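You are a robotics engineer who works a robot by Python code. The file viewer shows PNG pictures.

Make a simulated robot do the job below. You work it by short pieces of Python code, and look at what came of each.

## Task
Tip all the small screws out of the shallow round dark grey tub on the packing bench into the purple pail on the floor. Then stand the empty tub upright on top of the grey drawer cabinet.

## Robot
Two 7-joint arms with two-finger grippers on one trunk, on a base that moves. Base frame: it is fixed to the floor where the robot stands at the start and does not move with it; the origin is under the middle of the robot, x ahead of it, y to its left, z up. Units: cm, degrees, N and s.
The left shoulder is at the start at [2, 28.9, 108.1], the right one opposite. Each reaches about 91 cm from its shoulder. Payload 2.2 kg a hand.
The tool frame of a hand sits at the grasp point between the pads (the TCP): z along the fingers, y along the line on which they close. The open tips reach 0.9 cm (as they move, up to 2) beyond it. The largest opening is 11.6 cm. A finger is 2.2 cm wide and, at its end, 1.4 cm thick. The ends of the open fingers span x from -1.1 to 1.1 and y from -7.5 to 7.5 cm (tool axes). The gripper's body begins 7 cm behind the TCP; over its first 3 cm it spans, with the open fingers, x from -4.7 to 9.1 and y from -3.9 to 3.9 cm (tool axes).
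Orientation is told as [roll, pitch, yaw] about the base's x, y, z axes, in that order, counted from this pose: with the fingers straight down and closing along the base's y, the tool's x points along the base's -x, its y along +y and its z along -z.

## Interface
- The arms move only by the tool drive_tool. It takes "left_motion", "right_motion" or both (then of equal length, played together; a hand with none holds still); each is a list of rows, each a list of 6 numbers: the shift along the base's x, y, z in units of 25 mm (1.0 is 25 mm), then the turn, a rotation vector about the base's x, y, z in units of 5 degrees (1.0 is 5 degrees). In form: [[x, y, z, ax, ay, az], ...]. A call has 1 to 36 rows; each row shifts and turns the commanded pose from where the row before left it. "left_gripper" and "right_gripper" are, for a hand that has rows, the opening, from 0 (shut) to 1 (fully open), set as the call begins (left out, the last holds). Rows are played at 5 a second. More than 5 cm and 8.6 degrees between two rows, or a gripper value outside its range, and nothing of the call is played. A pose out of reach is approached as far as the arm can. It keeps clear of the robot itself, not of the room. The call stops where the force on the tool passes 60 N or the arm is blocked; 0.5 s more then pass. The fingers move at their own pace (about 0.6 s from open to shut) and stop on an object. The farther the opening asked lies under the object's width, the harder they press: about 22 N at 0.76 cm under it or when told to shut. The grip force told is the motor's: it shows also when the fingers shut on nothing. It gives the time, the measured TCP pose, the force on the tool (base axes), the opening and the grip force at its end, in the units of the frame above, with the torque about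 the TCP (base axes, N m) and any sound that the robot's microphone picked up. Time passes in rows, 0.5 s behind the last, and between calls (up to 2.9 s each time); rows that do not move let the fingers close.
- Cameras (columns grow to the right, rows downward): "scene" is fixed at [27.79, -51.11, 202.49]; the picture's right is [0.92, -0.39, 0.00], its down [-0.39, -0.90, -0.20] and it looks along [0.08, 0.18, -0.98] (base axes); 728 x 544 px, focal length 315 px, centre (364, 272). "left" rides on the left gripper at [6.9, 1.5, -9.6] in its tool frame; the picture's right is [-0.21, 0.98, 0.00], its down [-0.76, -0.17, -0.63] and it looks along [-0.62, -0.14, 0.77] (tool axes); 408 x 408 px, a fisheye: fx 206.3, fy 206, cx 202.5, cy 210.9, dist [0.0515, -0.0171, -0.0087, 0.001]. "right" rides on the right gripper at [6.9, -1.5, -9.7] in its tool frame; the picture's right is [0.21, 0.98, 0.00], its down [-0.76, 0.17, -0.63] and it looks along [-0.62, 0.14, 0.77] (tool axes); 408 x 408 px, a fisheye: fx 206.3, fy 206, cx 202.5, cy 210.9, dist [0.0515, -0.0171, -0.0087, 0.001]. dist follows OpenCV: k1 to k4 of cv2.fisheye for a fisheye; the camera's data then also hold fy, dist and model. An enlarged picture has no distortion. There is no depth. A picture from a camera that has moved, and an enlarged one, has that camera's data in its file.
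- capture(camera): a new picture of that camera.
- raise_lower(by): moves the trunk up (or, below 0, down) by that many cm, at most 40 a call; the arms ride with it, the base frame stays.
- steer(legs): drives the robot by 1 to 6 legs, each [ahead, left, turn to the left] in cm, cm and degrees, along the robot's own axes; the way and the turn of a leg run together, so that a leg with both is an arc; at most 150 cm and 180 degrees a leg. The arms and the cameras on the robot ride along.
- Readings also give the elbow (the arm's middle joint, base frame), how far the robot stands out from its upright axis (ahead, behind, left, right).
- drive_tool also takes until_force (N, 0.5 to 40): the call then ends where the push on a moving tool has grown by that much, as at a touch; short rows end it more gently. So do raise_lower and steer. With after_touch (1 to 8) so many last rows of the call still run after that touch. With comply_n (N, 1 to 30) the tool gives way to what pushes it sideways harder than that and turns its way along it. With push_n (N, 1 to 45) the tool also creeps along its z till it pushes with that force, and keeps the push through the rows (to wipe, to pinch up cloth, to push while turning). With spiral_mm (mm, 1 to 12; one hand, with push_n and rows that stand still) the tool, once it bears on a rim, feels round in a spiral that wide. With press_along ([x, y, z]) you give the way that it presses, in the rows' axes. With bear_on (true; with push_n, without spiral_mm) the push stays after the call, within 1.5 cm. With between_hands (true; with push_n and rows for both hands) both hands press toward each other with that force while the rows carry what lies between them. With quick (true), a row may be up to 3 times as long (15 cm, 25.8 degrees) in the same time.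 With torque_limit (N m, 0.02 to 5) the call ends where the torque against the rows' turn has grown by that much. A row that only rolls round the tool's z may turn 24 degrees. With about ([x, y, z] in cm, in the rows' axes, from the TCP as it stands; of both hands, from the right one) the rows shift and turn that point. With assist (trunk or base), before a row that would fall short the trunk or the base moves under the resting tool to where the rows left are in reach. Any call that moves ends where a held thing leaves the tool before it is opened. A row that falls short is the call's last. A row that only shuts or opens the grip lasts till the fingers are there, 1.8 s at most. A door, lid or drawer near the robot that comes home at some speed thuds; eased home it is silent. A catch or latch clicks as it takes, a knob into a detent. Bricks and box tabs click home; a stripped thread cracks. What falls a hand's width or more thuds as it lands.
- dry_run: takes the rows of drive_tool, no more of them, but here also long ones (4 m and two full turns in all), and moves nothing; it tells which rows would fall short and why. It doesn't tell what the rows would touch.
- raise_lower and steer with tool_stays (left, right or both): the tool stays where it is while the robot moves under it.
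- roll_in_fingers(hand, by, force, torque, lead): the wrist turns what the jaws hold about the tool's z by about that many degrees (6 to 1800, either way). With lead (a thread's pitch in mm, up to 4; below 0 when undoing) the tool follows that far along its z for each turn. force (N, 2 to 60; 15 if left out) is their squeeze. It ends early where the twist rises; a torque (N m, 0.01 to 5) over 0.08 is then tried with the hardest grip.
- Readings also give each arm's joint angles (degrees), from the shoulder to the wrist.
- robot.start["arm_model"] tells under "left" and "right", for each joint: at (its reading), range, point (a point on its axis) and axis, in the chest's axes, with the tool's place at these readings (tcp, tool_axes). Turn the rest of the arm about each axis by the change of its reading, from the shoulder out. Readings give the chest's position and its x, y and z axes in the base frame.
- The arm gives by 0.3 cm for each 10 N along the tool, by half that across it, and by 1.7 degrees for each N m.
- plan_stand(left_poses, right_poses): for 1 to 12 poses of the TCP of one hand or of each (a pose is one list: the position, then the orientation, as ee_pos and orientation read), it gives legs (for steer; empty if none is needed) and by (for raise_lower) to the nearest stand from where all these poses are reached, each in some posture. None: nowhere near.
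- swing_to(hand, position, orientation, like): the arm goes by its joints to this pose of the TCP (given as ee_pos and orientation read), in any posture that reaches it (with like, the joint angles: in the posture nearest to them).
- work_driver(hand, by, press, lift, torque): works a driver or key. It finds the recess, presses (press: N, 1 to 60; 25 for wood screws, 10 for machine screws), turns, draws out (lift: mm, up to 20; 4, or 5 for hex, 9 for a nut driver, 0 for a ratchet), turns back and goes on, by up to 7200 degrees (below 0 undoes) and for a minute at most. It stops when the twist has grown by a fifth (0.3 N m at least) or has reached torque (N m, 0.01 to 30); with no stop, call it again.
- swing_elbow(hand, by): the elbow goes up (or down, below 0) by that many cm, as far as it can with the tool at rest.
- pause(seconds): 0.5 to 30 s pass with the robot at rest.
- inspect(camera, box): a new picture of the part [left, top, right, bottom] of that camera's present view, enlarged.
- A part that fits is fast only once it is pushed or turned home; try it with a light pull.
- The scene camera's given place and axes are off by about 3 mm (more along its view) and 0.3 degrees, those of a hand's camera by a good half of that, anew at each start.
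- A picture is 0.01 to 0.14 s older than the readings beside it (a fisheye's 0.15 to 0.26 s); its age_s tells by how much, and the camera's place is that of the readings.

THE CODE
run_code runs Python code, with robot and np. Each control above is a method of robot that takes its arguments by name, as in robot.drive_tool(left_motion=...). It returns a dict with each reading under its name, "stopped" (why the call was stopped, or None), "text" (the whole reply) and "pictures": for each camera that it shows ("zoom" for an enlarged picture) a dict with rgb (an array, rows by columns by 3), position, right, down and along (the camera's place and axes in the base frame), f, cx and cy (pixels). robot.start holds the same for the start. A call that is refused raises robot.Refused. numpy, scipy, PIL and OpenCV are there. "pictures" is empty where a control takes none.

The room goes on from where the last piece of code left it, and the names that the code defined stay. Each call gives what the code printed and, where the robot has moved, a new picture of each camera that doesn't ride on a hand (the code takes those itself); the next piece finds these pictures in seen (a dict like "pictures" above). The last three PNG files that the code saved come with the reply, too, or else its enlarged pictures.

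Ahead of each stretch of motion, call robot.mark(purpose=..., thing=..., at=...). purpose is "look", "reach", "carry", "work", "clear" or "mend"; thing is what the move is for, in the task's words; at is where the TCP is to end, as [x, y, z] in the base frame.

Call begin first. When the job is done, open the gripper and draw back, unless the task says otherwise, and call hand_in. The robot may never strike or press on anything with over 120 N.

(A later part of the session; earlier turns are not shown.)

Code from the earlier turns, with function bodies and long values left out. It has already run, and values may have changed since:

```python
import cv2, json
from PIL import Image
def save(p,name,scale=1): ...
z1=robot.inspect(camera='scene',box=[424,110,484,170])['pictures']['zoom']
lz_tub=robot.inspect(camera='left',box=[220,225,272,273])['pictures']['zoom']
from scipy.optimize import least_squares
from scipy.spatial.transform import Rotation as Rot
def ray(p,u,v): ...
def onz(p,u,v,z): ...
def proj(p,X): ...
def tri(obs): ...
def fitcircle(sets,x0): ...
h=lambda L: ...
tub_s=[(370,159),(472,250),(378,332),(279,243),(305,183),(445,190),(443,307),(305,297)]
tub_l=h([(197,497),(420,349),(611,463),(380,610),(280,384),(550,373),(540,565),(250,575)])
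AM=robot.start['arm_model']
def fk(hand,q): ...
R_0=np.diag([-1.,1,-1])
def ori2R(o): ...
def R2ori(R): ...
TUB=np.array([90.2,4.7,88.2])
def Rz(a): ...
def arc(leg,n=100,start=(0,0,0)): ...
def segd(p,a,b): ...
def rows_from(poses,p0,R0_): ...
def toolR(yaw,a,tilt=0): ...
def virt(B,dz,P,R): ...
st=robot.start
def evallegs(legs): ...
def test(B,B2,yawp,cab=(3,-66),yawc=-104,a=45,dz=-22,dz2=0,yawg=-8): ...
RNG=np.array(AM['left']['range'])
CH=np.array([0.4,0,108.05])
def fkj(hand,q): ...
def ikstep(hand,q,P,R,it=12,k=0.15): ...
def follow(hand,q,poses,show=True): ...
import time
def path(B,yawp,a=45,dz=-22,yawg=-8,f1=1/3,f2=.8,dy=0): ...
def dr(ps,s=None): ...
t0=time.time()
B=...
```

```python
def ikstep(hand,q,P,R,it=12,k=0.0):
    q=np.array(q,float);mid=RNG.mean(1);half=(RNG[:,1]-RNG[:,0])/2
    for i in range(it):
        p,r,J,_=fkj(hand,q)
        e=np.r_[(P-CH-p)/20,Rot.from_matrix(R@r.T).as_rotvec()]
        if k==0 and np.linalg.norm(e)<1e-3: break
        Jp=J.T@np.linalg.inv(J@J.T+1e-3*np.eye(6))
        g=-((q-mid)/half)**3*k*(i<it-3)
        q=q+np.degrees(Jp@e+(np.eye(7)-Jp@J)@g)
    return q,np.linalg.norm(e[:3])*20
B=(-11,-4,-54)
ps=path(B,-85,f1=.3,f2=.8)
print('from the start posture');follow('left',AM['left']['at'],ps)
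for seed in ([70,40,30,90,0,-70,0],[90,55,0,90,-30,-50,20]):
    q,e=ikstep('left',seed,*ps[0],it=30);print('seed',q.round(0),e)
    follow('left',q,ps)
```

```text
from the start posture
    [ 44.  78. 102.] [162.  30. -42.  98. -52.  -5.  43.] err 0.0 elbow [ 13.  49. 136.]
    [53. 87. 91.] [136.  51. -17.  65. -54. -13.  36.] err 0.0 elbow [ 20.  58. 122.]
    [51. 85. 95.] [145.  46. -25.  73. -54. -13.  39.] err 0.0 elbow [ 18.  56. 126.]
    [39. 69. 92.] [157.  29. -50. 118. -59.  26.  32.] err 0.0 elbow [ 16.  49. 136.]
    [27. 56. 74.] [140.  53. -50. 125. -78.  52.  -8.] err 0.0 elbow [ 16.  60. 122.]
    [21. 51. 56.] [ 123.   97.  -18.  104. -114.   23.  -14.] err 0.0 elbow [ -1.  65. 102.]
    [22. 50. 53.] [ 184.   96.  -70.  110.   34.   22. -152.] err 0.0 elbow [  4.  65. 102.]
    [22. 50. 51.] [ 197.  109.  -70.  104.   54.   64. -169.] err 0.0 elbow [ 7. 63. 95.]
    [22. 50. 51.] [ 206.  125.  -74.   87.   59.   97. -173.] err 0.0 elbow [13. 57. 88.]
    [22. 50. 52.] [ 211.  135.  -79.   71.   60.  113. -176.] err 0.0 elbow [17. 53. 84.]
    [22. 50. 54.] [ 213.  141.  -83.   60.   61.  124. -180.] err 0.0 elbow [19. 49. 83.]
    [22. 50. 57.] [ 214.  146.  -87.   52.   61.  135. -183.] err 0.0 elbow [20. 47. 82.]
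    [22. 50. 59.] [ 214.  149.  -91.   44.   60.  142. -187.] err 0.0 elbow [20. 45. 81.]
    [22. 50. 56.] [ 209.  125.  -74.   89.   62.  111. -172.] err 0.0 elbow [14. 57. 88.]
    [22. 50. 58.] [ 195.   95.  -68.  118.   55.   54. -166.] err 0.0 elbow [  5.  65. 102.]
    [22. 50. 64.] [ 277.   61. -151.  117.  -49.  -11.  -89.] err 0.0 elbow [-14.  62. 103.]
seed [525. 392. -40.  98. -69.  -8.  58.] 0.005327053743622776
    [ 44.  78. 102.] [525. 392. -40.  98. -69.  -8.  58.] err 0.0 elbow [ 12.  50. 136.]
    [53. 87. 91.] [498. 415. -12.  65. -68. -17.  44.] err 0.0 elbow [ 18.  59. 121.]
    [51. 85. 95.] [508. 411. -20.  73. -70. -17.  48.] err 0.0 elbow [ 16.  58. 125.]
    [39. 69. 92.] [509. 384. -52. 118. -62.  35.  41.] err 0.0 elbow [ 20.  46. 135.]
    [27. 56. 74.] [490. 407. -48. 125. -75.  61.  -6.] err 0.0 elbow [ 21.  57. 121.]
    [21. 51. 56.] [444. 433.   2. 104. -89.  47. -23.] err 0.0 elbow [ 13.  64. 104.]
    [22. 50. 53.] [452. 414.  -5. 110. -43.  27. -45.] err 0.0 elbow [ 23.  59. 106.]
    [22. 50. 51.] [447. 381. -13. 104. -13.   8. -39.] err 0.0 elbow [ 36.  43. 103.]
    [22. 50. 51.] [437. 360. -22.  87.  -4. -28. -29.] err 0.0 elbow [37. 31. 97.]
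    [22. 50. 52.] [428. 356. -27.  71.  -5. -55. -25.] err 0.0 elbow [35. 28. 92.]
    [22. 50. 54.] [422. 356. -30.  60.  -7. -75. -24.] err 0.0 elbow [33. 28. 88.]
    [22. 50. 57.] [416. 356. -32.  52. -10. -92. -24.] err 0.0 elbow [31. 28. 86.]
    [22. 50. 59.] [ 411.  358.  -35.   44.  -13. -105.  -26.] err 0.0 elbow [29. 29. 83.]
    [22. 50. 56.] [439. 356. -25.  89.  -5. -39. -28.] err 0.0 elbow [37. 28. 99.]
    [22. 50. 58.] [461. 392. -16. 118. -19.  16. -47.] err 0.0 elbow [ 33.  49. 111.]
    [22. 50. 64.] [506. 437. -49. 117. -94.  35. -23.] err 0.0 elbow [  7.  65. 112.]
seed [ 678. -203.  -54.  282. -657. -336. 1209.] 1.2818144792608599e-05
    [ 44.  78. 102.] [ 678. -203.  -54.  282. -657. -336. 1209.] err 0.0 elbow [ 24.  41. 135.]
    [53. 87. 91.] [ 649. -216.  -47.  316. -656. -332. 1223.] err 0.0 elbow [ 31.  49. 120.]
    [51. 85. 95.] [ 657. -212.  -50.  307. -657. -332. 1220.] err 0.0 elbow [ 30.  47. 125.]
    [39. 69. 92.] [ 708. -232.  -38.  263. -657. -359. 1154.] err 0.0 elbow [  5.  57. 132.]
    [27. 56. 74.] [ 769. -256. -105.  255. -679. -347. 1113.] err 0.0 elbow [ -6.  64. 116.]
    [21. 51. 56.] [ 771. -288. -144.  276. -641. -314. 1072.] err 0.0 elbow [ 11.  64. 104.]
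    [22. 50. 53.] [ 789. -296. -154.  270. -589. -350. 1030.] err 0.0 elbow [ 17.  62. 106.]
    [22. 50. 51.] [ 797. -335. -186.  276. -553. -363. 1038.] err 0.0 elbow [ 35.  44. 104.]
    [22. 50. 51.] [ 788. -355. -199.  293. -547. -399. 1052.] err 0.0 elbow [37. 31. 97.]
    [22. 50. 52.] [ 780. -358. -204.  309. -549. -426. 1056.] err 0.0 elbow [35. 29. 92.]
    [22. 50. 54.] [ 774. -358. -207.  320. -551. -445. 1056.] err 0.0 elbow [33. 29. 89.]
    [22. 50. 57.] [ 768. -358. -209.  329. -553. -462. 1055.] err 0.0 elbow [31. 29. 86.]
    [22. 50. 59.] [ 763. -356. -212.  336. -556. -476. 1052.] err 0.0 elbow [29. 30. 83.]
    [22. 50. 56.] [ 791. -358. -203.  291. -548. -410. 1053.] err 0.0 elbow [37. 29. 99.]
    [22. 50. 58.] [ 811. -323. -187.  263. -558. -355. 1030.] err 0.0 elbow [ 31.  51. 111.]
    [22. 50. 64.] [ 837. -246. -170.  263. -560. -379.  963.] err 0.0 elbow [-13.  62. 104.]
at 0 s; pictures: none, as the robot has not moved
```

```python
def ik_j3(hand,P,R,j3,seed):
    def res(q):
        p,r,_,_=fkj(hand,q);return np.r_[P-CH-p,Rot.from_matrix(R@r.T).as_rotvec(degrees=True)*.5,(q[2]-j3)*.1]
    s=least_squares(res,seed,bounds=(RNG[:,0],RNG[:,1]));return s.x,np.abs(s.fun[:6]).max()
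for B in ((-11,-5,-50),(-12.5,-5,-60)):
  ps=path(B,-85,f1=.3,f2=.8)
  ps+=[virt(B,0,[30,-35,86],toolR(-90,45)),virt(B,0,[8,-66,80.4],toolR(-100,45))]
  for j3 in (-20,10,40):
    q,e=ik_j3('left',*ps[0],j3,[60,40,j3,90,0,-70,0]);print(B,'posture',q.round(0),round(e,2))
    follow('left',q,[ps[i] for i in (0,1,3,4,5,6,7,8,10,12,14,15,16,17)])
```

```text
76. 102.] [170.  46. -25.  96. -90. -26.  65.] err 0.0 elbow [  9.  56. 132.]
    [58. 84. 91.] [130.  57.   6.  60. -77. -24.  44.] err 0.0 elbow [ 19.  60. 118.]
    [43. 67. 92.] [ 187.   56.  -40.  115. -128.  -17.   76.] err 0.0 elbow [  2.  61. 127.]
    [30. 54. 74.] [ 235.   69. -103.  124. -175.    0.   66.] err 0.0 elbow [ -7.  64. 113.]
    [24. 50. 56.] [ 303.   70. -182.  103. -184.   11.   46.] err 0.0 elbow [-7. 63. 98.]
    [25. 49. 53.] [ 380.   82. -262.  109. -138.  -24.   18.] err 0.0 elbow [  5.  65. 101.]
    [25. 49. 51.] [ 390.   69. -263.  102. -124.  -64.    9.] err 0.0 elbow [10. 62. 95.]
    [25. 49. 51.] [ 397.   53. -267.   85. -118.  -95.    7.] err 0.0 elbow [17. 56. 89.]
    [25. 49. 54.] [ 400.   35. -275.   57. -114. -121.   -0.] err 0.0 elbow [22. 47. 84.]
    [25. 49. 59.] [ 399.   26. -283.   40. -115. -139.  -10.] err 0.0 elbow [23. 42. 81.]
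    [25. 49. 58.] [ 391.   82. -261.  116. -123.  -56.   10.] err 0.0 elbow [  7.  65. 101.]
    [25. 49. 64.] [ 450.  107. -328.  116. -185.    8.   53.] err 0.0 elbow [ -7.  64. 105.]
    [49. 12. 86.] [ 448.   47. -281.  126. -135.  -50.   56.] err 0.0 elbow [ 29.  54. 106.]
    [ 59. -25.  80.] [ 440.  -15. -280.   55. -118.  -38.   35.] err 0.0 elbow [ 36.  17. 102.]
(-11, -5, -50) posture [ 170.   89.   22.   95. -121.  -72.   49.] 0.5
    [ 48.  76. 102.] [ 172.   92.   23.   96. -123.  -74.   48.] err 0.0 elbow [  5.  66. 108.]
    [58. 84. 91.] [126.  64.  23.  60. -91. -32.  45.] err 0.0 elbow [ 17.  61. 116.]
    [43. 67. 92.] [ 199.   63.  -43.  115. -120.  -25.   61.] err 0.0 elbow [ -1.  63. 123.]
    [30. 54. 74.] [ 234.   69. -103.  124. -166.    0.   57.] err 0.0 elbow [ -7.  64. 113.]
    [24. 50. 56.] [ 303.   71. -184.  103. -174.   11.   37.] err 0.0 elbow [-6. 64. 99.]
    [25. 49. 53.] [ 370.   82. -251.  109. -136.  -25.   15.] err 0.0 elbow [  4.  65. 100.]
    [25. 49. 51.] [ 381.   68. -252.  102. -126.  -67.    7.] err 0.0 elbow [ 9. 62. 93.]
    [25. 49. 51.] [ 390.   52. -256.   85. -123.  -99.    4.] err 0.0 elbow [15. 56. 87.]
    [25. 49. 54.] [ 396.   35. -265.   57. -122. -125.   -2.] err 0.0 elbow [21. 47. 83.]
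    [25. 49. 59.] [ 397.   27. -275.   40. -124. -141.  -12.] err 0.0 elbow [22. 43. 81.]
    [25. 49. 58.] [ 379.   81. -248.  116. -124.  -58.    9.] err 0.0 elbow [  6.  65. 100.]
    [25. 49. 64.] [ 452.  108. -329.  116. -197.    8.   64.] err 0.0 elbow [ -8.  64. 105.]
    [49. 12. 86.] [ 437.   47. -269.  126. -134.  -55.   49.] err 0.0 elbow [ 28.  54. 102.]
    [ 59. -25.  80.] [ 435.  -15. -271.   55. -125.  -43.   30.] err 0.0 elbow [35. 17. 99.]
(-11, -5, -50) posture [ 154.   91.   40.   96. -122.  -73.   48.] 0.0
    [ 48.  76. 102.] [ 154.   91.   40.   96. -122.  -73.   48.] err 0.0 elbow [  5.  66. 108.]
    [58. 84. 91.] [123.  67.  31.  60. -96. -35.  45.] err 0.0 elbow [ 17.  62. 114.]
    [43. 67. 92.] [ 157.  118.   43.  115. -126.  -74.   23.] err 0.0 elbow [-2. 62. 93.]
    [30. 54. 74.] [ 134.  145.   44.  124. -105.  -58.  -34.] err 0.0 elbow [-17.  52.  86.]
    [24. 50. 56.] [137. 152.  27. 103. -94. -51. -75.] err 0.0 elbow [-18.  47.  83.]
    [25. 49. 53.] [ 144.  142.   12.  109. -132.  -64.  -36.] err 0.0 elbow [-12.  52.  83.]
    [25. 49. 51.] [ 163.  140.   -7.  102. -149.  -92.  -21.] err 0.0 elbow [-3. 52. 80.]
    [25. 49. 51.] [ 182.  145.  -25.   85. -160. -117.  -19.] err 0.0 elbow [ 6. 49. 78.]
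    [25. 49. 54.] [ 197.  153.  -41.   57. -169. -136.  -23.] err 0.0 elbow [14. 44. 77.]
    [25. 49. 59.] [ 204.  157.  -54.   40. -175. -148.  -31.] err 0.0 elbow [18. 41. 77.]
    [25. 49. 58.] [ 154.  141.    8.  116. -144.  -94.  -25.] err 0.0 elbow [-7. 52. 82.]
    [25. 49. 64.] [ 136.  155.   36.  116. -100.  -62.  -64.] err 0.0 elbow [-19.  46.  83.]
    [49. 12. 86.] [ 204.  167.  -22.  126. -149.  -95.    1.] err 0.0 elbow [19. 36. 77.]
    [ 59. -25.  80.] [ 228.  206.  -41.   55. -164.  -61.   -0.] err 0.0 elbow [27. 11. 89.]
(-12.5, -5, -60) posture [ 170.   34.  -51.   98.  124.    7. -137.] 0.6
    [ 35.  84. 102.] [ 172.   35.  -52.   99.  123.    6. -138.] err 0.0 elbow [  8.  52. 136.]
    [43. 94. 91.] [ 149.   60.  -27.   65.  121.   15. -146.] err 0.0 elbow [ 13.  61. 121.]
    [32. 75. 92.] [ 167.   35.  -61.  117.  115.  -25. -149.] err 0.0 elbow [ 10.  52. 135.]
    [21. 60. 74.] [ 159.   60.  -71.  123.   94.  -49. -187.] err 0.0 elbow [  8.  62. 122.]
    [15. 55. 56.] [ 155.   91.  -65.  102.   78.  -40. -198.] err 0.0 elbow [  2.  65. 104.]
    [16. 54. 53.] [ 161.   91.  -56.  110.  188.  -14. -302.] err 0.0 elbow [  3.  65. 104.]
    [16. 54. 51.] [ 176.  103.  -54.  105.  234.  -58. -348.] err 0.0 elbow [ 3. 64. 97.]
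    [16. 54. 51.] [ 190.  120.  -57.   90.  236.  -96. -354.] err 0.0 elbow [ 7. 59. 88.]
    [16. 54. 54.] [ 201.  135.  -67.   65.  235. -125. -360.] err 0.0 elbow [13. 53. 82.]
    [16. 54. 59.] [ 204.  142.  -76.   50.  233. -144. -367.] err 0.0 elbow [15. 49. 81.]
    [16. 54. 58.] [ 171.   87.  -53.  118.  233.  -41. -340.] err 0.0 elbow [  4.  66. 107.]
    [16. 54. 64.] [ 280.   45. -146.  115.  121.   23. -264.] err 0.0 elbow [-22.  56. 101.]
    [47. 22. 86.] [ 225.  123.  -54.  134.  224.  -67. -320.] err 0.0 elbow [19. 58. 94.]
    [ 63. -13.  80.] [ 241.  181.  -67.   70.  215.  -58. -333.] err 0.0 elbow [34. 25. 91.]
(-12.5, -5, -60) posture [170.  35. -49.  97. -64.  -9.  51.] 1.18
    [ 35.  84. 102.] [173.  36. -51.  99. -65.  -8.  49.] err 0.0 elbow [  7.  52. 136.]
    [43. 94. 91.] [152.  62. -25.  65. -67. -17.  38.] err 0.0 elbow [ 12.  62. 121.]
    [32. 75. 92.] [161.  32. -62. 117. -67.  30.  37.] err 0.0 elbow [ 13.  51. 135.]
    [21. 60. 74.] [152.  58. -67. 123. -84.  53.  -6.] err 0.0 elbow [ 11.  62. 122.]
    [15. 55. 56.] [ 146.   91.  -56.  102. -103.   40.  -18.] err 0.0 elbow [  2.  65. 104.]
    [16. 54. 53.] [ 152.   91.  -47.  110.    8.   15. -123.] err 0.0 elbow [  3.  65. 104.]
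    [16. 54. 51.] [ 170.  105.  -46.  105.   54.   59. -170.] err 0.0 elbow [ 2. 64. 96.]
    [16. 54. 51.] [ 186.  121.  -51.   90.   54.   98. -176.] err 0.0 elbow [ 6. 59. 87.]
    [16. 54. 54.] [ 198.  136.  -62.   65.   51.  127. -182.] err 0.0 elbow [12. 52. 82.]
    [16. 54. 59.] [ 202.  142.  -71.   50.   48.  145. -188.] err 0.0 elbow [15. 49. 80.]
    [16. 54. 58.] [ 161.   87.  -44.  118.   53.   41. -159.] err 0.0 elbow [  4.  66. 107.]
    [16. 54. 64.] [ 283.   42. -146.  115.  -65.  -26.  -80.] err 0.0 elbow [-23.  55. 100.]
    [47. 22. 86.] [ 226.  123.  -54.  134.   44.   67. -140.] err 0.0 elbow [19. 58. 94.]
    [ 63. -13.  80.] [ 241.  181.  -68.   70.   35.   58. -153.] err 0.0 elbow [34. 25. 91.]
(-12.5, -5, -60) posture [ 170.  114.   52.   98. -140.  -93.   28.] 0.23
    [ 35.  84. 102.] [ 170.  114.   53.   99. -140.  -93.   27.] err 0.0 elbow [ 2. 63. 95.]
    [43. 94. 91.] [ 186.  104.   12.   65. -131.  -60.   28.] err 0.0 elbow [  6.  65. 100.]
    [32. 75. 92.] [ 139.  128.   67.  117. -123.  -75.   17.] err 0.0 elbow [-10.  59.  92.]
    [21. 60. 74.] [127. 157.  57. 123. -99. -60. -42.] err 0.0 elbow [-23.  46.  87.]
    [15. 55. 56.] [132. 164.  40. 102. -91. -57. -82.] err 0.0 elbow [-22.  41.  83.]
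    [16. 54. 53.] [ 134.  153.   28.  110. -130.  -64.  -43.] err 0.0 elbow [-19.  47.  84.]
    [16. 54. 51.] [ 148.  146.   11.  105. -151.  -91.  -24.] err 0.0 elbow [-11.  50.  81.]
    [16. 54. 51.] [ 167.  144.   -8.   90. -160. -115.  -19.] err 0.0 elbow [-2. 50. 78.]
    [16. 54. 54.] [ 184.  148.  -26.   65. -169. -136.  -22.] err 0.0 elbow [ 7. 47. 77.]
    [16. 54. 59.] [ 191.  149.  -39.   50. -175. -150.  -29.] err 0.0 elbow [11. 46. 77.]
    [16. 54. 58.] [ 141.  150.   26.  118. -144.  -92.  -30.] err 0.0 elbow [-15.  49.  82.]
    [16. 54. 64.] [131. 167.  49. 115. -96. -66. -71.] err 0.0 elbow [-23.  40.  84.]
    [47. 22. 86.] [ 196.  162.  -10.  134. -148.  -98.    2.] err 0.0 elbow [15. 40. 75.]
    [ 63. -13.  80.] [ 223.  195.  -36.   70. -167.  -68.    2.] err 0.0 elbow [28. 18. 85.]
at 0 s; pictures: none, as the robot has not moved
```

```python
def path(B,yawp,a=45,dz=-22,yawg=-6,fs=(0,.1,.4),dy=0):
    Y=lambda f:toolR(yawg+(yawp-yawg)*f,a)
    ps=[virt(B,0,[62,-22,108],toolR(-25,60)),virt(B,0,[81,5.7,100],Y(0)),virt(B,0,[90.6,4.7,91],Y(0)),virt(B,0,[86,4.7,95],Y(0)),
        virt(B,0,[75,5,90],Y(fs[0])),virt(B,0,[68,5,72],Y(fs[1])),virt(B,0,[57,6,59],Y(fs[2])),virt(B,dz,[42.7,9,34],Y(1))]
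    for t,z in ((30,31),(60,29),(90,29),(110,30),(125,32),(140,35),(152,37),(100,34),(50,36),(0,42)):
        ps.append(virt(B,dz,[42.7,8,z],toolR(yawp+dy*t/140,a,t)))
    return ps
B=(-10.5,-5.5,-50)
follow('left',AM['left']['at'],path(B,-85))
for B in ((-10,-6,-46),(-10.5,-5.5,-50),(-11,-5,-54),(-12,-5,-58)):
    for yawp in (-70,-85,-100):
        print(B,yawp,dr(path(B,yawp)))
```

```text
[ 59.  45. 108.] [157.  14.  -4.  94. -33. -35.  35.] err 0.0 elbow [ 19.  38. 139.]
    [ 50.  77. 100.] [152.  31. -34.  90. -43.  -6.  38.] err 0.0 elbow [ 18.  49. 134.]
    [57. 84. 91.] [130.  45. -15.  62. -44. -13.  32.] err 0.0 elbow [ 23.  56. 122.]
    [54. 80. 95.] [141.  38. -27.  78. -44.  -8.  38.] err 0.0 elbow [ 22.  53. 128.]
    [47. 72. 90.] [136.  19. -42. 105. -35.  19.  46.] err 0.0 elbow [ 27.  43. 131.]
    [42. 67. 72.] [108.  19. -35. 109. -20.  47.  38.] err 0.0 elbow [ 35.  43. 116.]
    [35. 59. 59.] [ 84.  23. -27. 106. -26.  74.  24.] err 0.0 elbow [ 35.  45. 102.]
    [23. 50. 56.] [ 65.  17. -35. 103. -49. 101.  -1.] err 0.0 elbow [32. 42. 91.]
    [24. 49. 53.] [ 71.   1. -40. 109. -45.  70.  10.] err 0.0 elbow [36. 32. 94.]
    [24. 49. 51.] [ 73. -10. -40. 103. -65.  34.  39.] err 0.0 elbow [36. 25. 96.]
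    [24. 49. 51.] [  61.  -22.  -55.   86. -123.   42.  109.] err 0.0 elbow [32. 18. 90.]
    [24. 49. 52.] [  51.  -22.  -67.   70. -139.   64.  128.] err 0.0 elbow [28. 18. 85.]
    [24. 49. 54.] [  46.  -19.  -71.   59. -148.   80.  135.] err 0.0 elbow [27. 20. 83.]
    [24. 49. 57.] [  42.  -16.  -74.   50. -155.   95.  138.] err 0.0 elbow [26. 22. 81.]
    [24. 49. 59.] [  39.  -12.  -76.   42. -161.  107.  138.] err 0.0 elbow [24. 25. 80.]
    [24. 49. 56.] [  61.  -26.  -61.   88. -131.   51.  115.] err 0.0 elbow [31. 15. 90.]
    [24. 49. 58.] [ 88.  -0. -34. 117. -56.  38.  13.] err 0.0 elbow [ 38.  31. 104.]
    [24. 49. 64.] [ 86.  29. -34. 116. -66.  90. -12.] err 0.0 elbow [ 33.  48. 103.]
(-10, -6, -46) -70 row 15 (row 15: joint 5, 6 at its end; short by 1.3 cm and 8.0 degrees; another posture of the arm reaches the
(-10, -6, -46) -85 every row is in reach
(-10, -6, -46) -100 every row is in reach
(-10.5, -5.5, -50) -70 row 15 (row 15: joint 5, 6 at its end; short by 0.7 cm and 5.0 degrees; another posture of the arm reaches the
(-10.5, -5.5, -50) -85 every row is in reach
(-10.5, -5.5, -50) -100 every row is in reach
(-11, -5, -54) -70 every row is in reach
(-11, -5, -54) -85 every row is in reach
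(-11, -5, -54) -100 every row is in reach
(-12, -5, -58) -70 every row is in reach
(-12, -5, -58) -85 every row is in reach
(-12, -5, -58) -100 every row is in reach
at 0 s; pictures: scene
```

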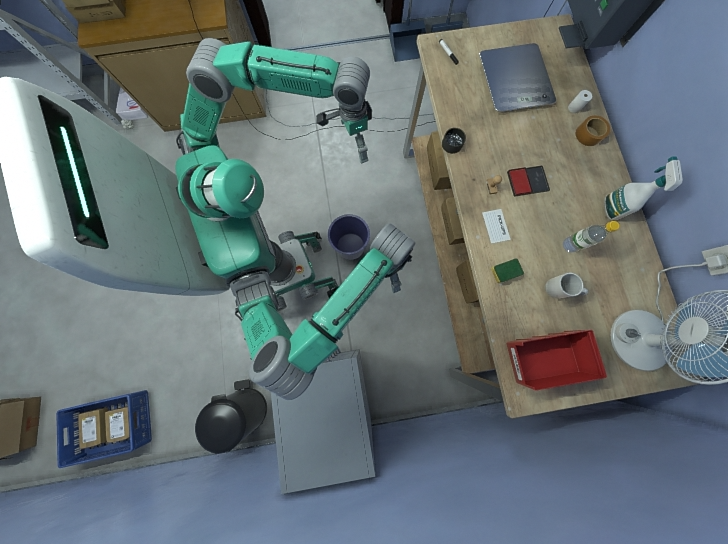

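```python
legs=[[-10,-5.5,-27],[0,-2,-29]]
B=evallegs(legs)
tcp=Rz(B[2])@np.array(st['left_ee_pos'])+[B[0],B[1],0]
robot.mark(purpose='reach',thing='shallow round dark grey tub',at=[90.6,4.7,91.0])
r=robot.steer(legs=legs)
print(r['text'])
```

```text
[[-10, -5.5, -27], [0, -2, -29]] [-12.2  -4.5 -56. ] clear pail 6.7 cab 9.9 S [12.9 10. ] tub 77.5 cab 75.2
time_s: 3.3
left_ee_pos: [15.07, -43.32, 121.9]
left_orientation: [0.0, 0.1, -56.0]
left_wrist_force: [0.4, 0.3, 0.4]
left_moment: [-0.03, -0.01, 0.01]
left_opening: 11.45
left_grasp_force: 0.1
left_joint angles: [154.7, -10.7, 34.5, 61.8, -6.0, -91.4, 35.4]
left_elbow: [15.53, -9.27, 139.06]
right_ee_pos: [-19.33, -58.67, 117.62]
right_orientation: [0.1, 0.1, -56.0]
right_wrist_force: [1.7, -0.4, -0.2]
right_moment: [0.04, 0.04, -0.04]
right_opening: 11.42
right_grasp_force: 0.1
right_joint angles: [170.0, 37.4, 27.5, 100.2, -37.8, -88.9, 27.9]
right_elbow: [-48.2, -40.51, 136.92]
trunk travel left (down, up): [-22.4, 26.6]
robot x, y, heading: [-12.2, -4.81, -55.8]
stands out: [52.9, 31.2, 35.3, 58.5]
chest position: [-12.23, -4.9, 108.03]
chest axes: [[0.5592, -0.829, -0.0033], [0.829, 0.5592, 0.0027], [-0.0004, -0.0043, 1.0]]
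at 3 s; pictures: scene
```

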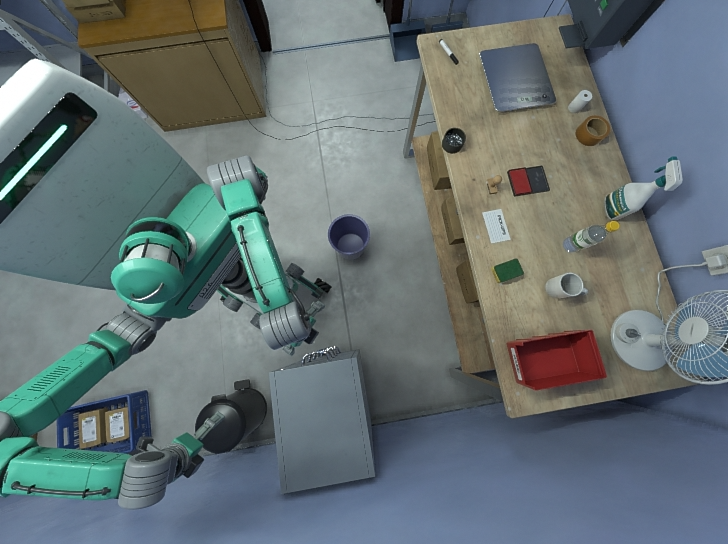

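```python
from scipy.interpolate import CubicSpline, PchipInterpolator
cur=r
def KP(k):  # key: x,y,z,yaw,pitch(deg about the tool's closing axis; 0 = fingers down)
    return np.array(k[:3],float), Rz(k[3])@Rot.from_euler('y',k[4],degrees=True).as_matrix()@R_0
def smooth(keys,vmax=4.0,wmax=7.0,ramp=3,kind='pchip'):
    K=np.array(keys,float)
    def cost(a,b):
        (p,Ra),(q,Rb)=KP(a),KP(b)
        return max(np.linalg.norm(p-q)/vmax,np.degrees(Rot.from_matrix(Rb@Ra.T).magnitude())/wmax,1e-6)
    s=np.r_[0,np.cumsum([cost(a,b) for a,b in zip(K[:-1],K[1:])])]
    f=PchipInterpolator(s,K) if kind=='pchip' else CubicSpline(s,K,bc_type='natural')
    u=np.linspace(0,s[-1],300);D=f(u);c=np.r_[0,np.cumsum([cost(a,b) for a,b in zip(D[:-1],D[1:])])]
    n=1
    while True:
        i=np.arange(n);w=np.minimum(1,np.minimum(i+1,n-i)/(ramp+1))
        if w.sum()>=c[-1]:break
        n+=1
    return [KP(k) for k in f(np.interp(np.cumsum(w)/w.sum()*c[-1],c,u))]
def curkey(s): 
    R=ori2R(s['left_orientation'])@R_0.T
    yaw=np.degrees(np.arctan2(-R[0,1],R[1,1]));M=Rz(-yaw)@R
    return [*s['left_ee_pos'],yaw,np.degrees(np.arctan2(M[0,2],M[0,0]))]
def mkrows(ps,s): return rows_from(ps,s['left_ee_pos'],ori2R(s['left_orientation']))
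def rest(p0,yawp,dz=-22,yg=-6):
    Y=lambda f:yg+(yawp-yg)*f
    ks=[[90.6,4.7,91,yg,p0],[86,4.7,95,yg,p0],[75,5,90,yg,p0],[68,5,72,Y(.1),p0],[57,6,59,Y(.4),p0],[42.7,9,34-dz,yawp,p0]]
    for t,z in ((30,31),(60,29),(90,29),(110,30),(125,32),(140,35),(152,37),(100,34),(50,36),(0,42)):
        ks.append([42.7,8,z-dz,yawp,p0+t])
    ks+=[[40,-20,80,-90,p0],[8,-66,86,-100,p0],[8,-66,80.4,-100,p0]]
    return ks
for p0 in (-45,-50):
    for yawp in (-80,-95):
        ks=[[58,-25,109,-27,p0*.65],[80.5,5.8,99.5,-6,p0]]+rest(p0,yawp)
        try: print(p0,yawp,dr([KP(k) for k in ks],cur))
        except Exception as e: print(e)
print(curkey(cur))
```

```text
-45 -80 row 20 (row 20: the arm would meet the robot's body; short by 10.4 cm and 2.0 degrees; the last pose is in rea
-45 -95 row 20 (row 20: the arm would meet the robot's body; short by 11.4 cm and 2.0 degrees; the last pose is in rea
-50 -80 row 20 (row 20: the arm would meet the robot's body; short by 7.9 cm and 2.0 degrees; another posture of the a
-50 -95 row 20 (row 20: the arm would meet the robot's body; short by 6.9 cm and 1.0 degrees; another posture of the a
[15.07, -43.32, 121.9, np.float64(-56.0), np.float64(0.1)]
at 3 s; pictures: scene
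```

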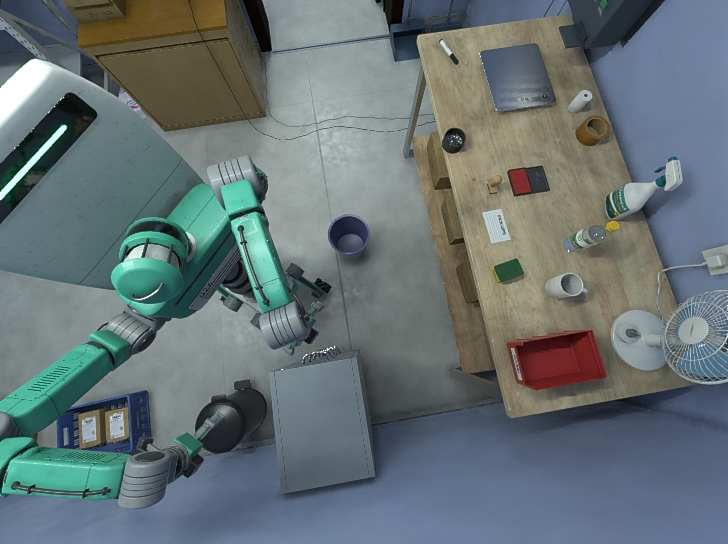

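```python
P0=-50
ps=smooth([curkey(cur),[56,-24,110,-27,-33],[82.2,5.6,98.1,-6,P0]],vmax=4.5,kind='cubic')
rows=mkrows(ps,cur);print(len(rows))
t=robot.dry_run(left_motion=rows)['text'];print(t)
if 'every row' in t:
    robot.mark(purpose='reach',thing='shallow round dark grey tub',at=[90.6,4.7,91.0])
    cur=robot.drive_tool(left_motion=rows,left_gripper=1.0);print(cur['text'])
    L1=robot.capture(camera='left')['pictures']['left'];save(L1,'a.png',2)
    c=proj(L1,TUB+[0,0,2.6])[0];print(c)
    L1z=robot.inspect(camera='left',box=[int(c[0]-55),int(c[1]-55),int(c[0]+55),int(c[1]+55)])['pictures']['zoom'];save(L1z,'b.png',2)
    S1z=robot.inspect(camera='scene',box=[400,95,490,175])['pictures']['zoom'];save(S1z,'c.png',1.5)
```

```text
23
every row is in reach
time_s: 8.4
left_ee_pos: [82.03, 5.94, 97.98]
left_orientation: [0.1, -50.0, -6.2]
left_wrist_force: [0.6, 0.0, 0.0]
left_moment: [0.02, -0.03, 0.01]
left_opening: 11.45
left_grasp_force: 0.1
left_joint angles: [151.2, 32.6, -45.3, 91.7, -39.0, 5.4, 36.9]
left_elbow: [39.5, 8.66, 132.94]
right_ee_pos: [-19.22, -58.51, 117.74]
right_orientation: [0.0, 0.1, -56.0]
right_wrist_force: [0.8, -0.8, -1.1]
right_moment: [-0.01, 0.0, -0.04]
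right_opening: 11.42
right_grasp_force: 0.0
right_joint angles: [170.0, 37.9, 27.2, 100.1, -38.1, -89.0, 27.6]
right_elbow: [-48.43, -40.91, 136.95]
left joints allow a turn about the tool's z of: [360.0, -260.0]
trunk travel left (down, up): [-22.4, 26.6]
robot x, y, heading: [-12.21, -4.82, -55.8]
stands out: [50.7, 31.4, 89.8, 58.2]
chest position: [-11.83, -4.61, 107.9]
chest axes: [[0.5599, -0.8286, -0.0029], [0.8286, 0.5599, -0.0013], [0.0027, -0.0017, 1.0]]
[199.0083453  136.85233876]
at 8 s; pictures: scene, a.png, b.png, c.png
```

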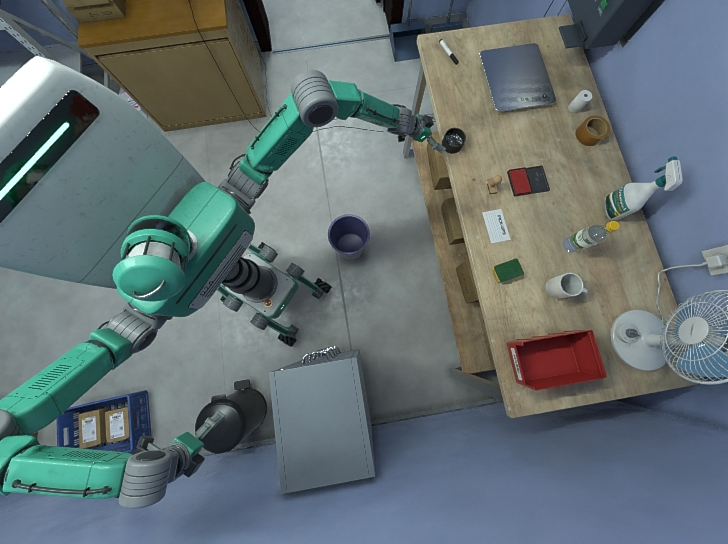

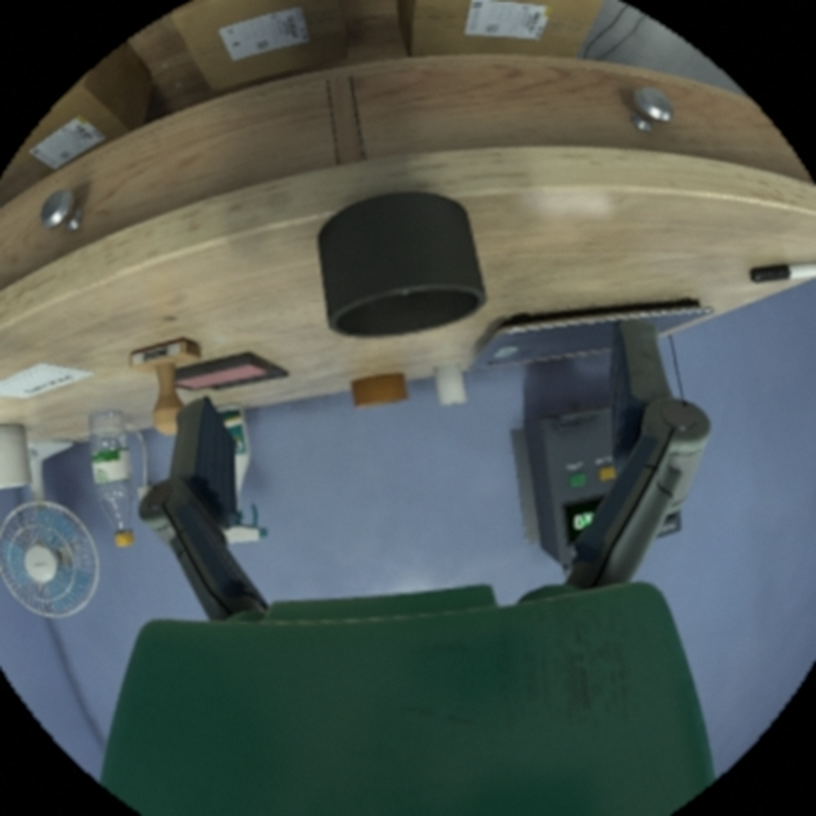

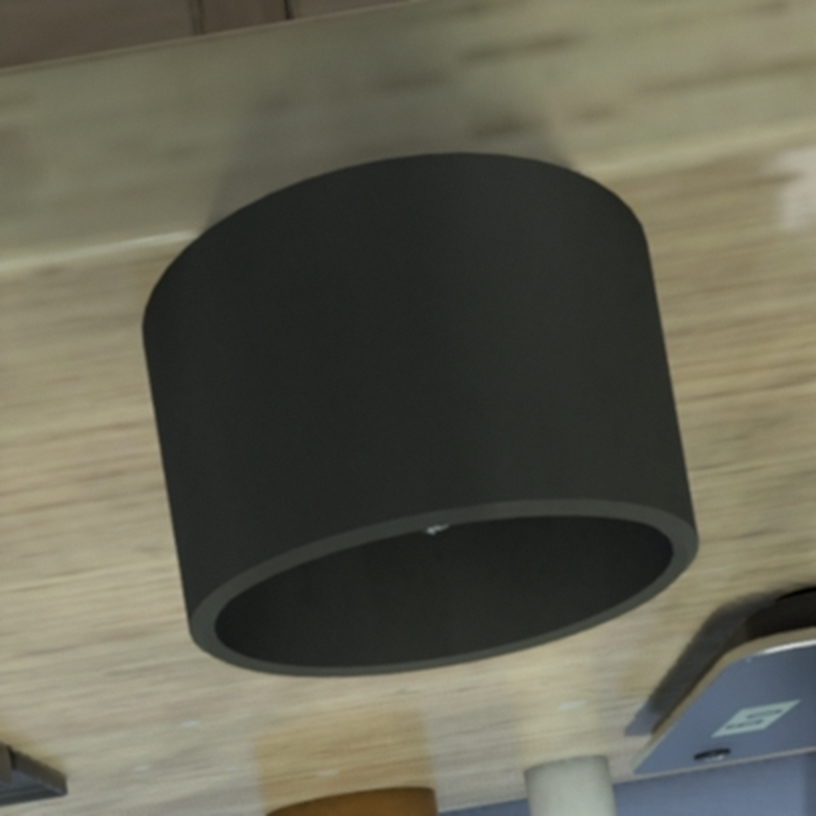

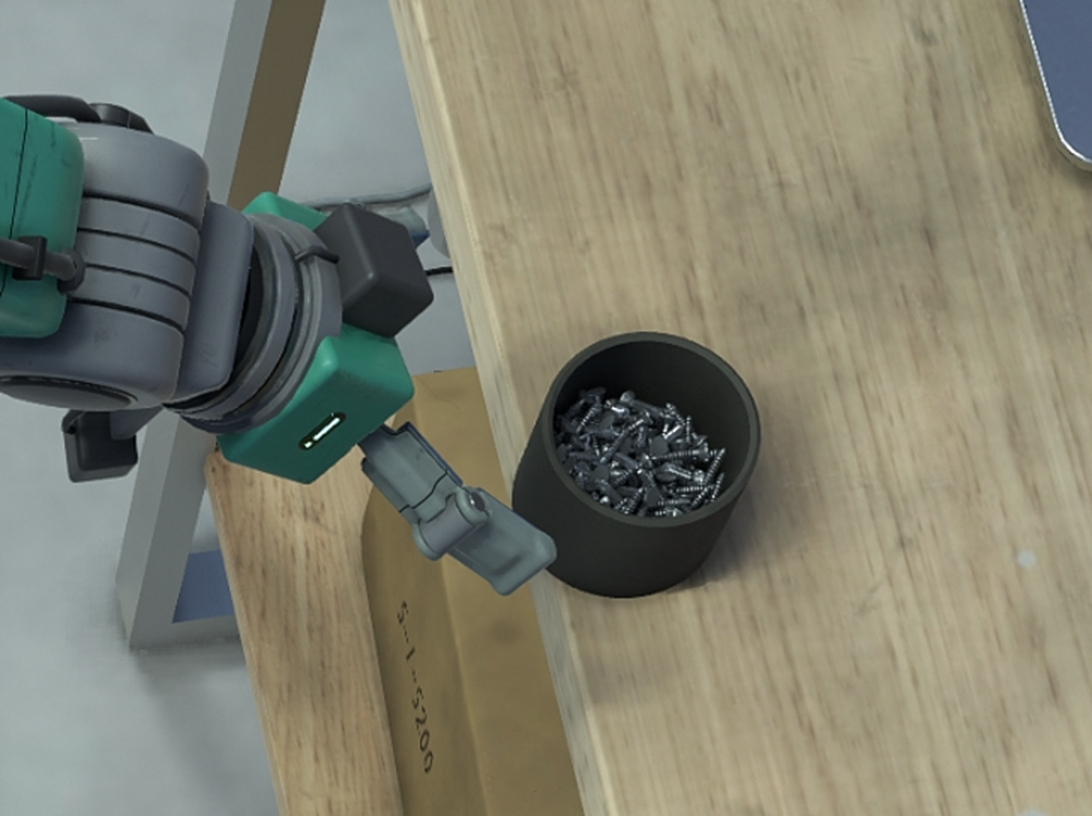

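```python
rim1=h([(189,630),(230,582),(320,538),(430,510),(560,498),(660,509),(698,542),(660,592),(580,629),(460,662),(340,676),(240,668)])
bot1=h([(150,297),(195,237),(270,193),(360,163),(460,152),(560,167),(620,198),(643,230)])
print('rim L1+L0',fitcircle([(L1z,rim1),(lz_tub,tub_l)],[90,5,93,4]))
print('rim L1+S',fitcircle([(L1z,rim1),(z1,tub_s)],[90,5,93,4]))
print('rim all',fitcircle([(L1z,rim1),(z1,tub_s),(lz_tub,tub_l)],[90,5,93,4]))
for pts,zs in ((rim1,(93.2,93.4,93.6,93.8)),(bot1,(87.8,88,88.2,88.4,88.6))):
    for z in zs:
        P=np.array([onz(L1z,u,v,z) for u,v in pts])
        s=least_squares(lambda x:np.hypot(P[:,0]-x[0],P[:,1]-x[1])-x[2],[90,4,4]);print(z,s.x.round(2),np.abs(s.fun).max().round(2))
```

```text
rim L1+L0 (array([90.86298754,  4.80580466, 92.95155991,  4.20636464]), np.float64(0.17627471737057565))
rim L1+S (array([90.23657925,  4.67596291, 93.10896135,  4.1126052 ]), np.float64(0.27461613661158424))
rim all (array([90.46888107,  4.74645057, 93.06256294,  4.14426757]), np.float64(0.4112479279831174))
93.2 [89.97  4.87  4.05] 0.07
93.4 [89.29  5.01  3.91] 0.07
93.6 [88.61  5.14  3.77] 0.07
93.8 [87.92  5.28  3.63] 0.06
87.8 [91.46  4.59  4.29] 0.02
88 [91.08  4.67  4.21] 0.02
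88.2 [90.7   4.74  4.13] 0.02
88.4 [90.32  4.82  4.06] 0.02
88.6 [89.94  4.89  3.98] 0.02
at 8 s; pictures: none, as the robot has not moved
```

```python
ps=smooth([curkey(cur),[90.7,4.72,91.05,-6,P0]],vmax=2.2,ramp=2)
rows=mkrows(ps,cur);print(len(rows))
robot.mark(purpose='reach',thing='shallow round dark grey tub',at=[90.7,4.7,91.0])
cur=robot.drive_tool(left_motion=rows);print(cur['text'])
L2=robot.capture(camera='left')['pictures']['left'];save(L2,'a.png',2)
S2z=robot.inspect(camera='scene',box=[410,100,490,170])['pictures']['zoom'];save(S2z,'c.png',1.5)
```

```text
8
time_s: 11.2
left_ee_pos: [90.76, 4.65, 91.28]
left_orientation: [0.2, -49.9, -6.0]
left_wrist_force: [-0.2, -0.4, -0.5]
left_moment: [-0.04, 0.01, 0.03]
left_opening: 11.45
left_grasp_force: 0.0
left_joint angles: [134.8, 46.8, -28.6, 66.4, -40.5, -3.3, 33.9]
left_elbow: [45.97, 9.98, 122.86]
right_ee_pos: [-19.23, -58.52, 117.74]
right_orientation: [0.0, 0.1, -56.0]
right_wrist_force: [0.4, 0.2, -0.5]
right_moment: [-0.04, 0.01, -0.01]
right_opening: 11.42
right_grasp_force: 0.0
right_joint angles: [170.0, 38.0, 27.2, 100.1, -38.1, -89.0, 27.6]
right_elbow: [-48.24, -41.0, 136.51]
left joints allow a turn about the tool's z of: [230.0, -240.0]
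trunk travel left (down, up): [-22.4, 26.6]
robot x, y, heading: [-12.21, -4.82, -55.8]
stands out: [56.8, 31.4, 96.2, 58.2]
chest position: [-11.92, -4.58, 108.01]
chest axes: [[0.5599, -0.8286, -0.0032], [0.8286, 0.5599, -0.0017], [0.0032, -0.0017, 1.0]]
at 11 s; pictures: scene, a.png, c.png
```

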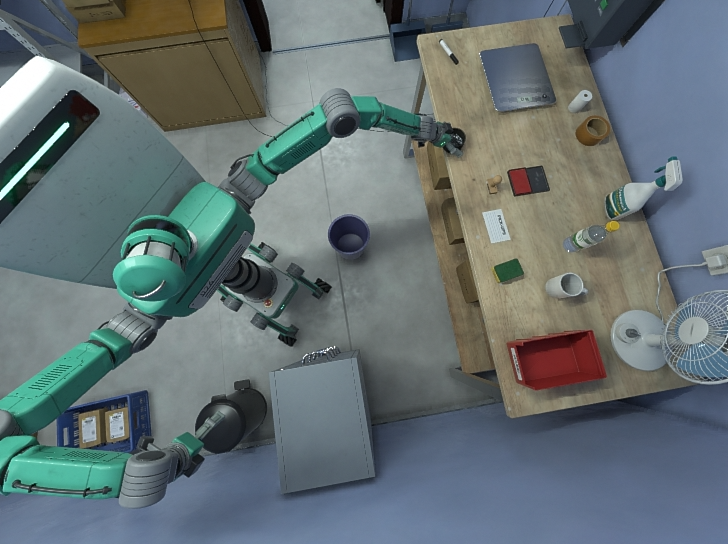

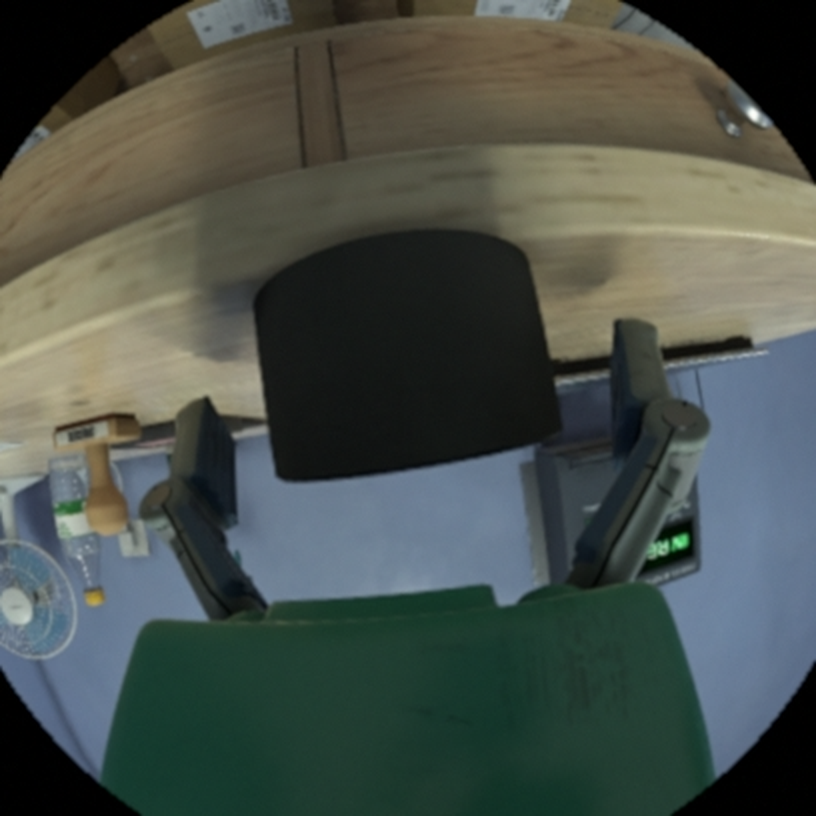

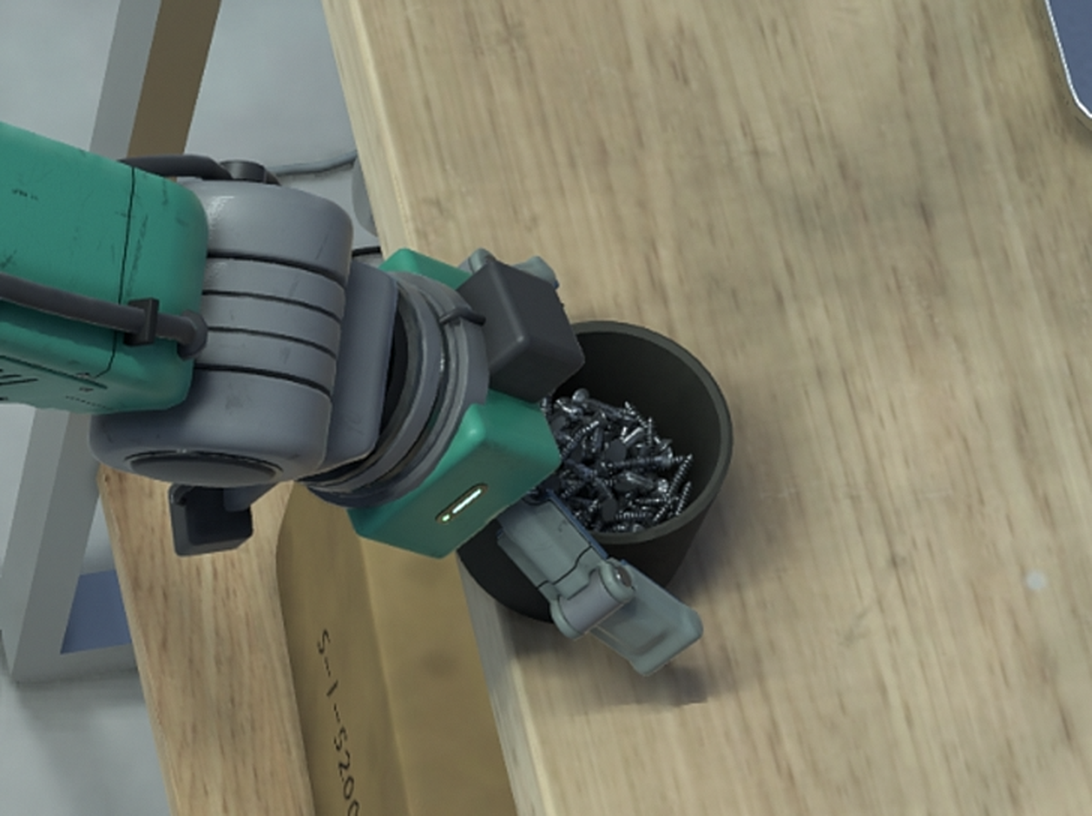

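```python
def circ(c,r,z,n=72):
    t=np.linspace(0,2*np.pi,n);return np.c_[c[0]+r*np.cos(t),c[1]+r*np.sin(t),np.full(n,z)]
def overlay(p,Ps,name,sc=2):
    im=cv2.resize(p['rgb'],None,fx=sc,fy=sc,interpolation=cv2.INTER_CUBIC).copy()
    for P in Ps:
        for u,v in proj(p,P)*sc: cv2.circle(im,(int(round(u)),int(round(v))),1,(255,40,40),-1)
    Image.fromarray(im).save(name)
overlay(L2,[circ([90.5,4.75],4.12,88.3),circ([90.5,4.75],4.12,93.1)],'b.png')
robot.mark(purpose='reach',thing='shallow round dark grey tub',at=[90.7,4.7,91.1])
cur=robot.drive_tool(left_motion=[[0,0,-0.08,0,0,0]]+[[0]*6]*3,left_gripper=0.0);print(cur['text'])
L3=robot.capture(camera='left')['pictures']['left'];save(L3,'a.png',2)
S3z=robot.inspect(camera='scene',box=[410,100,490,170])['pictures']['zoom'];save(S3z,'c.png',1.5)
```

```text
time_s: 12.9
left_ee_pos: [90.71, 4.7, 91.15]
left_orientation: [0.3, -49.9, -6.0]
left_wrist_force: [-0.6, 0.5, 3.1]
left_mean force: [0.35, -0.03, 0.62]
left_moment: [0.14, 0.09, 0.07]
left_opening: 8.31
left_grasp_force: 21.9
left_joint angles: [134.4, 46.7, -28.8, 66.5, -40.3, -2.9, 34.0]
left_elbow: [46.18, 9.48, 122.53]
right_ee_pos: [-19.22, -58.51, 117.74]
right_orientation: [0.0, 0.1, -56.0]
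right_wrist_force: [1.2, 0.3, -0.2]
right_mean force: [-0.28, 0.37, -0.07]
right_moment: [-0.01, 0.0, 0.03]
right_opening: 11.42
right_grasp_force: 0.0
right_joint angles: [170.0, 38.0, 27.2, 100.1, -38.1, -89.0, 27.6]
right_elbow: [-48.24, -41.0, 136.51]
left joints allow a turn about the tool's z of: [240.0, -240.0]
trunk travel left (down, up): [-22.4, 26.6]
robot x, y, heading: [-12.21, -4.82, -55.8]
stands out: [55.6, 31.4, 95.4, 58.2]
chest position: [-11.93, -4.58, 108.01]
chest axes: [[0.5599, -0.8286, -0.0031], [0.8286, 0.5599, -0.0017], [0.0031, -0.0016, 1.0]]
at 13 s; pictures: scene, b.png, a.png, c.png
```

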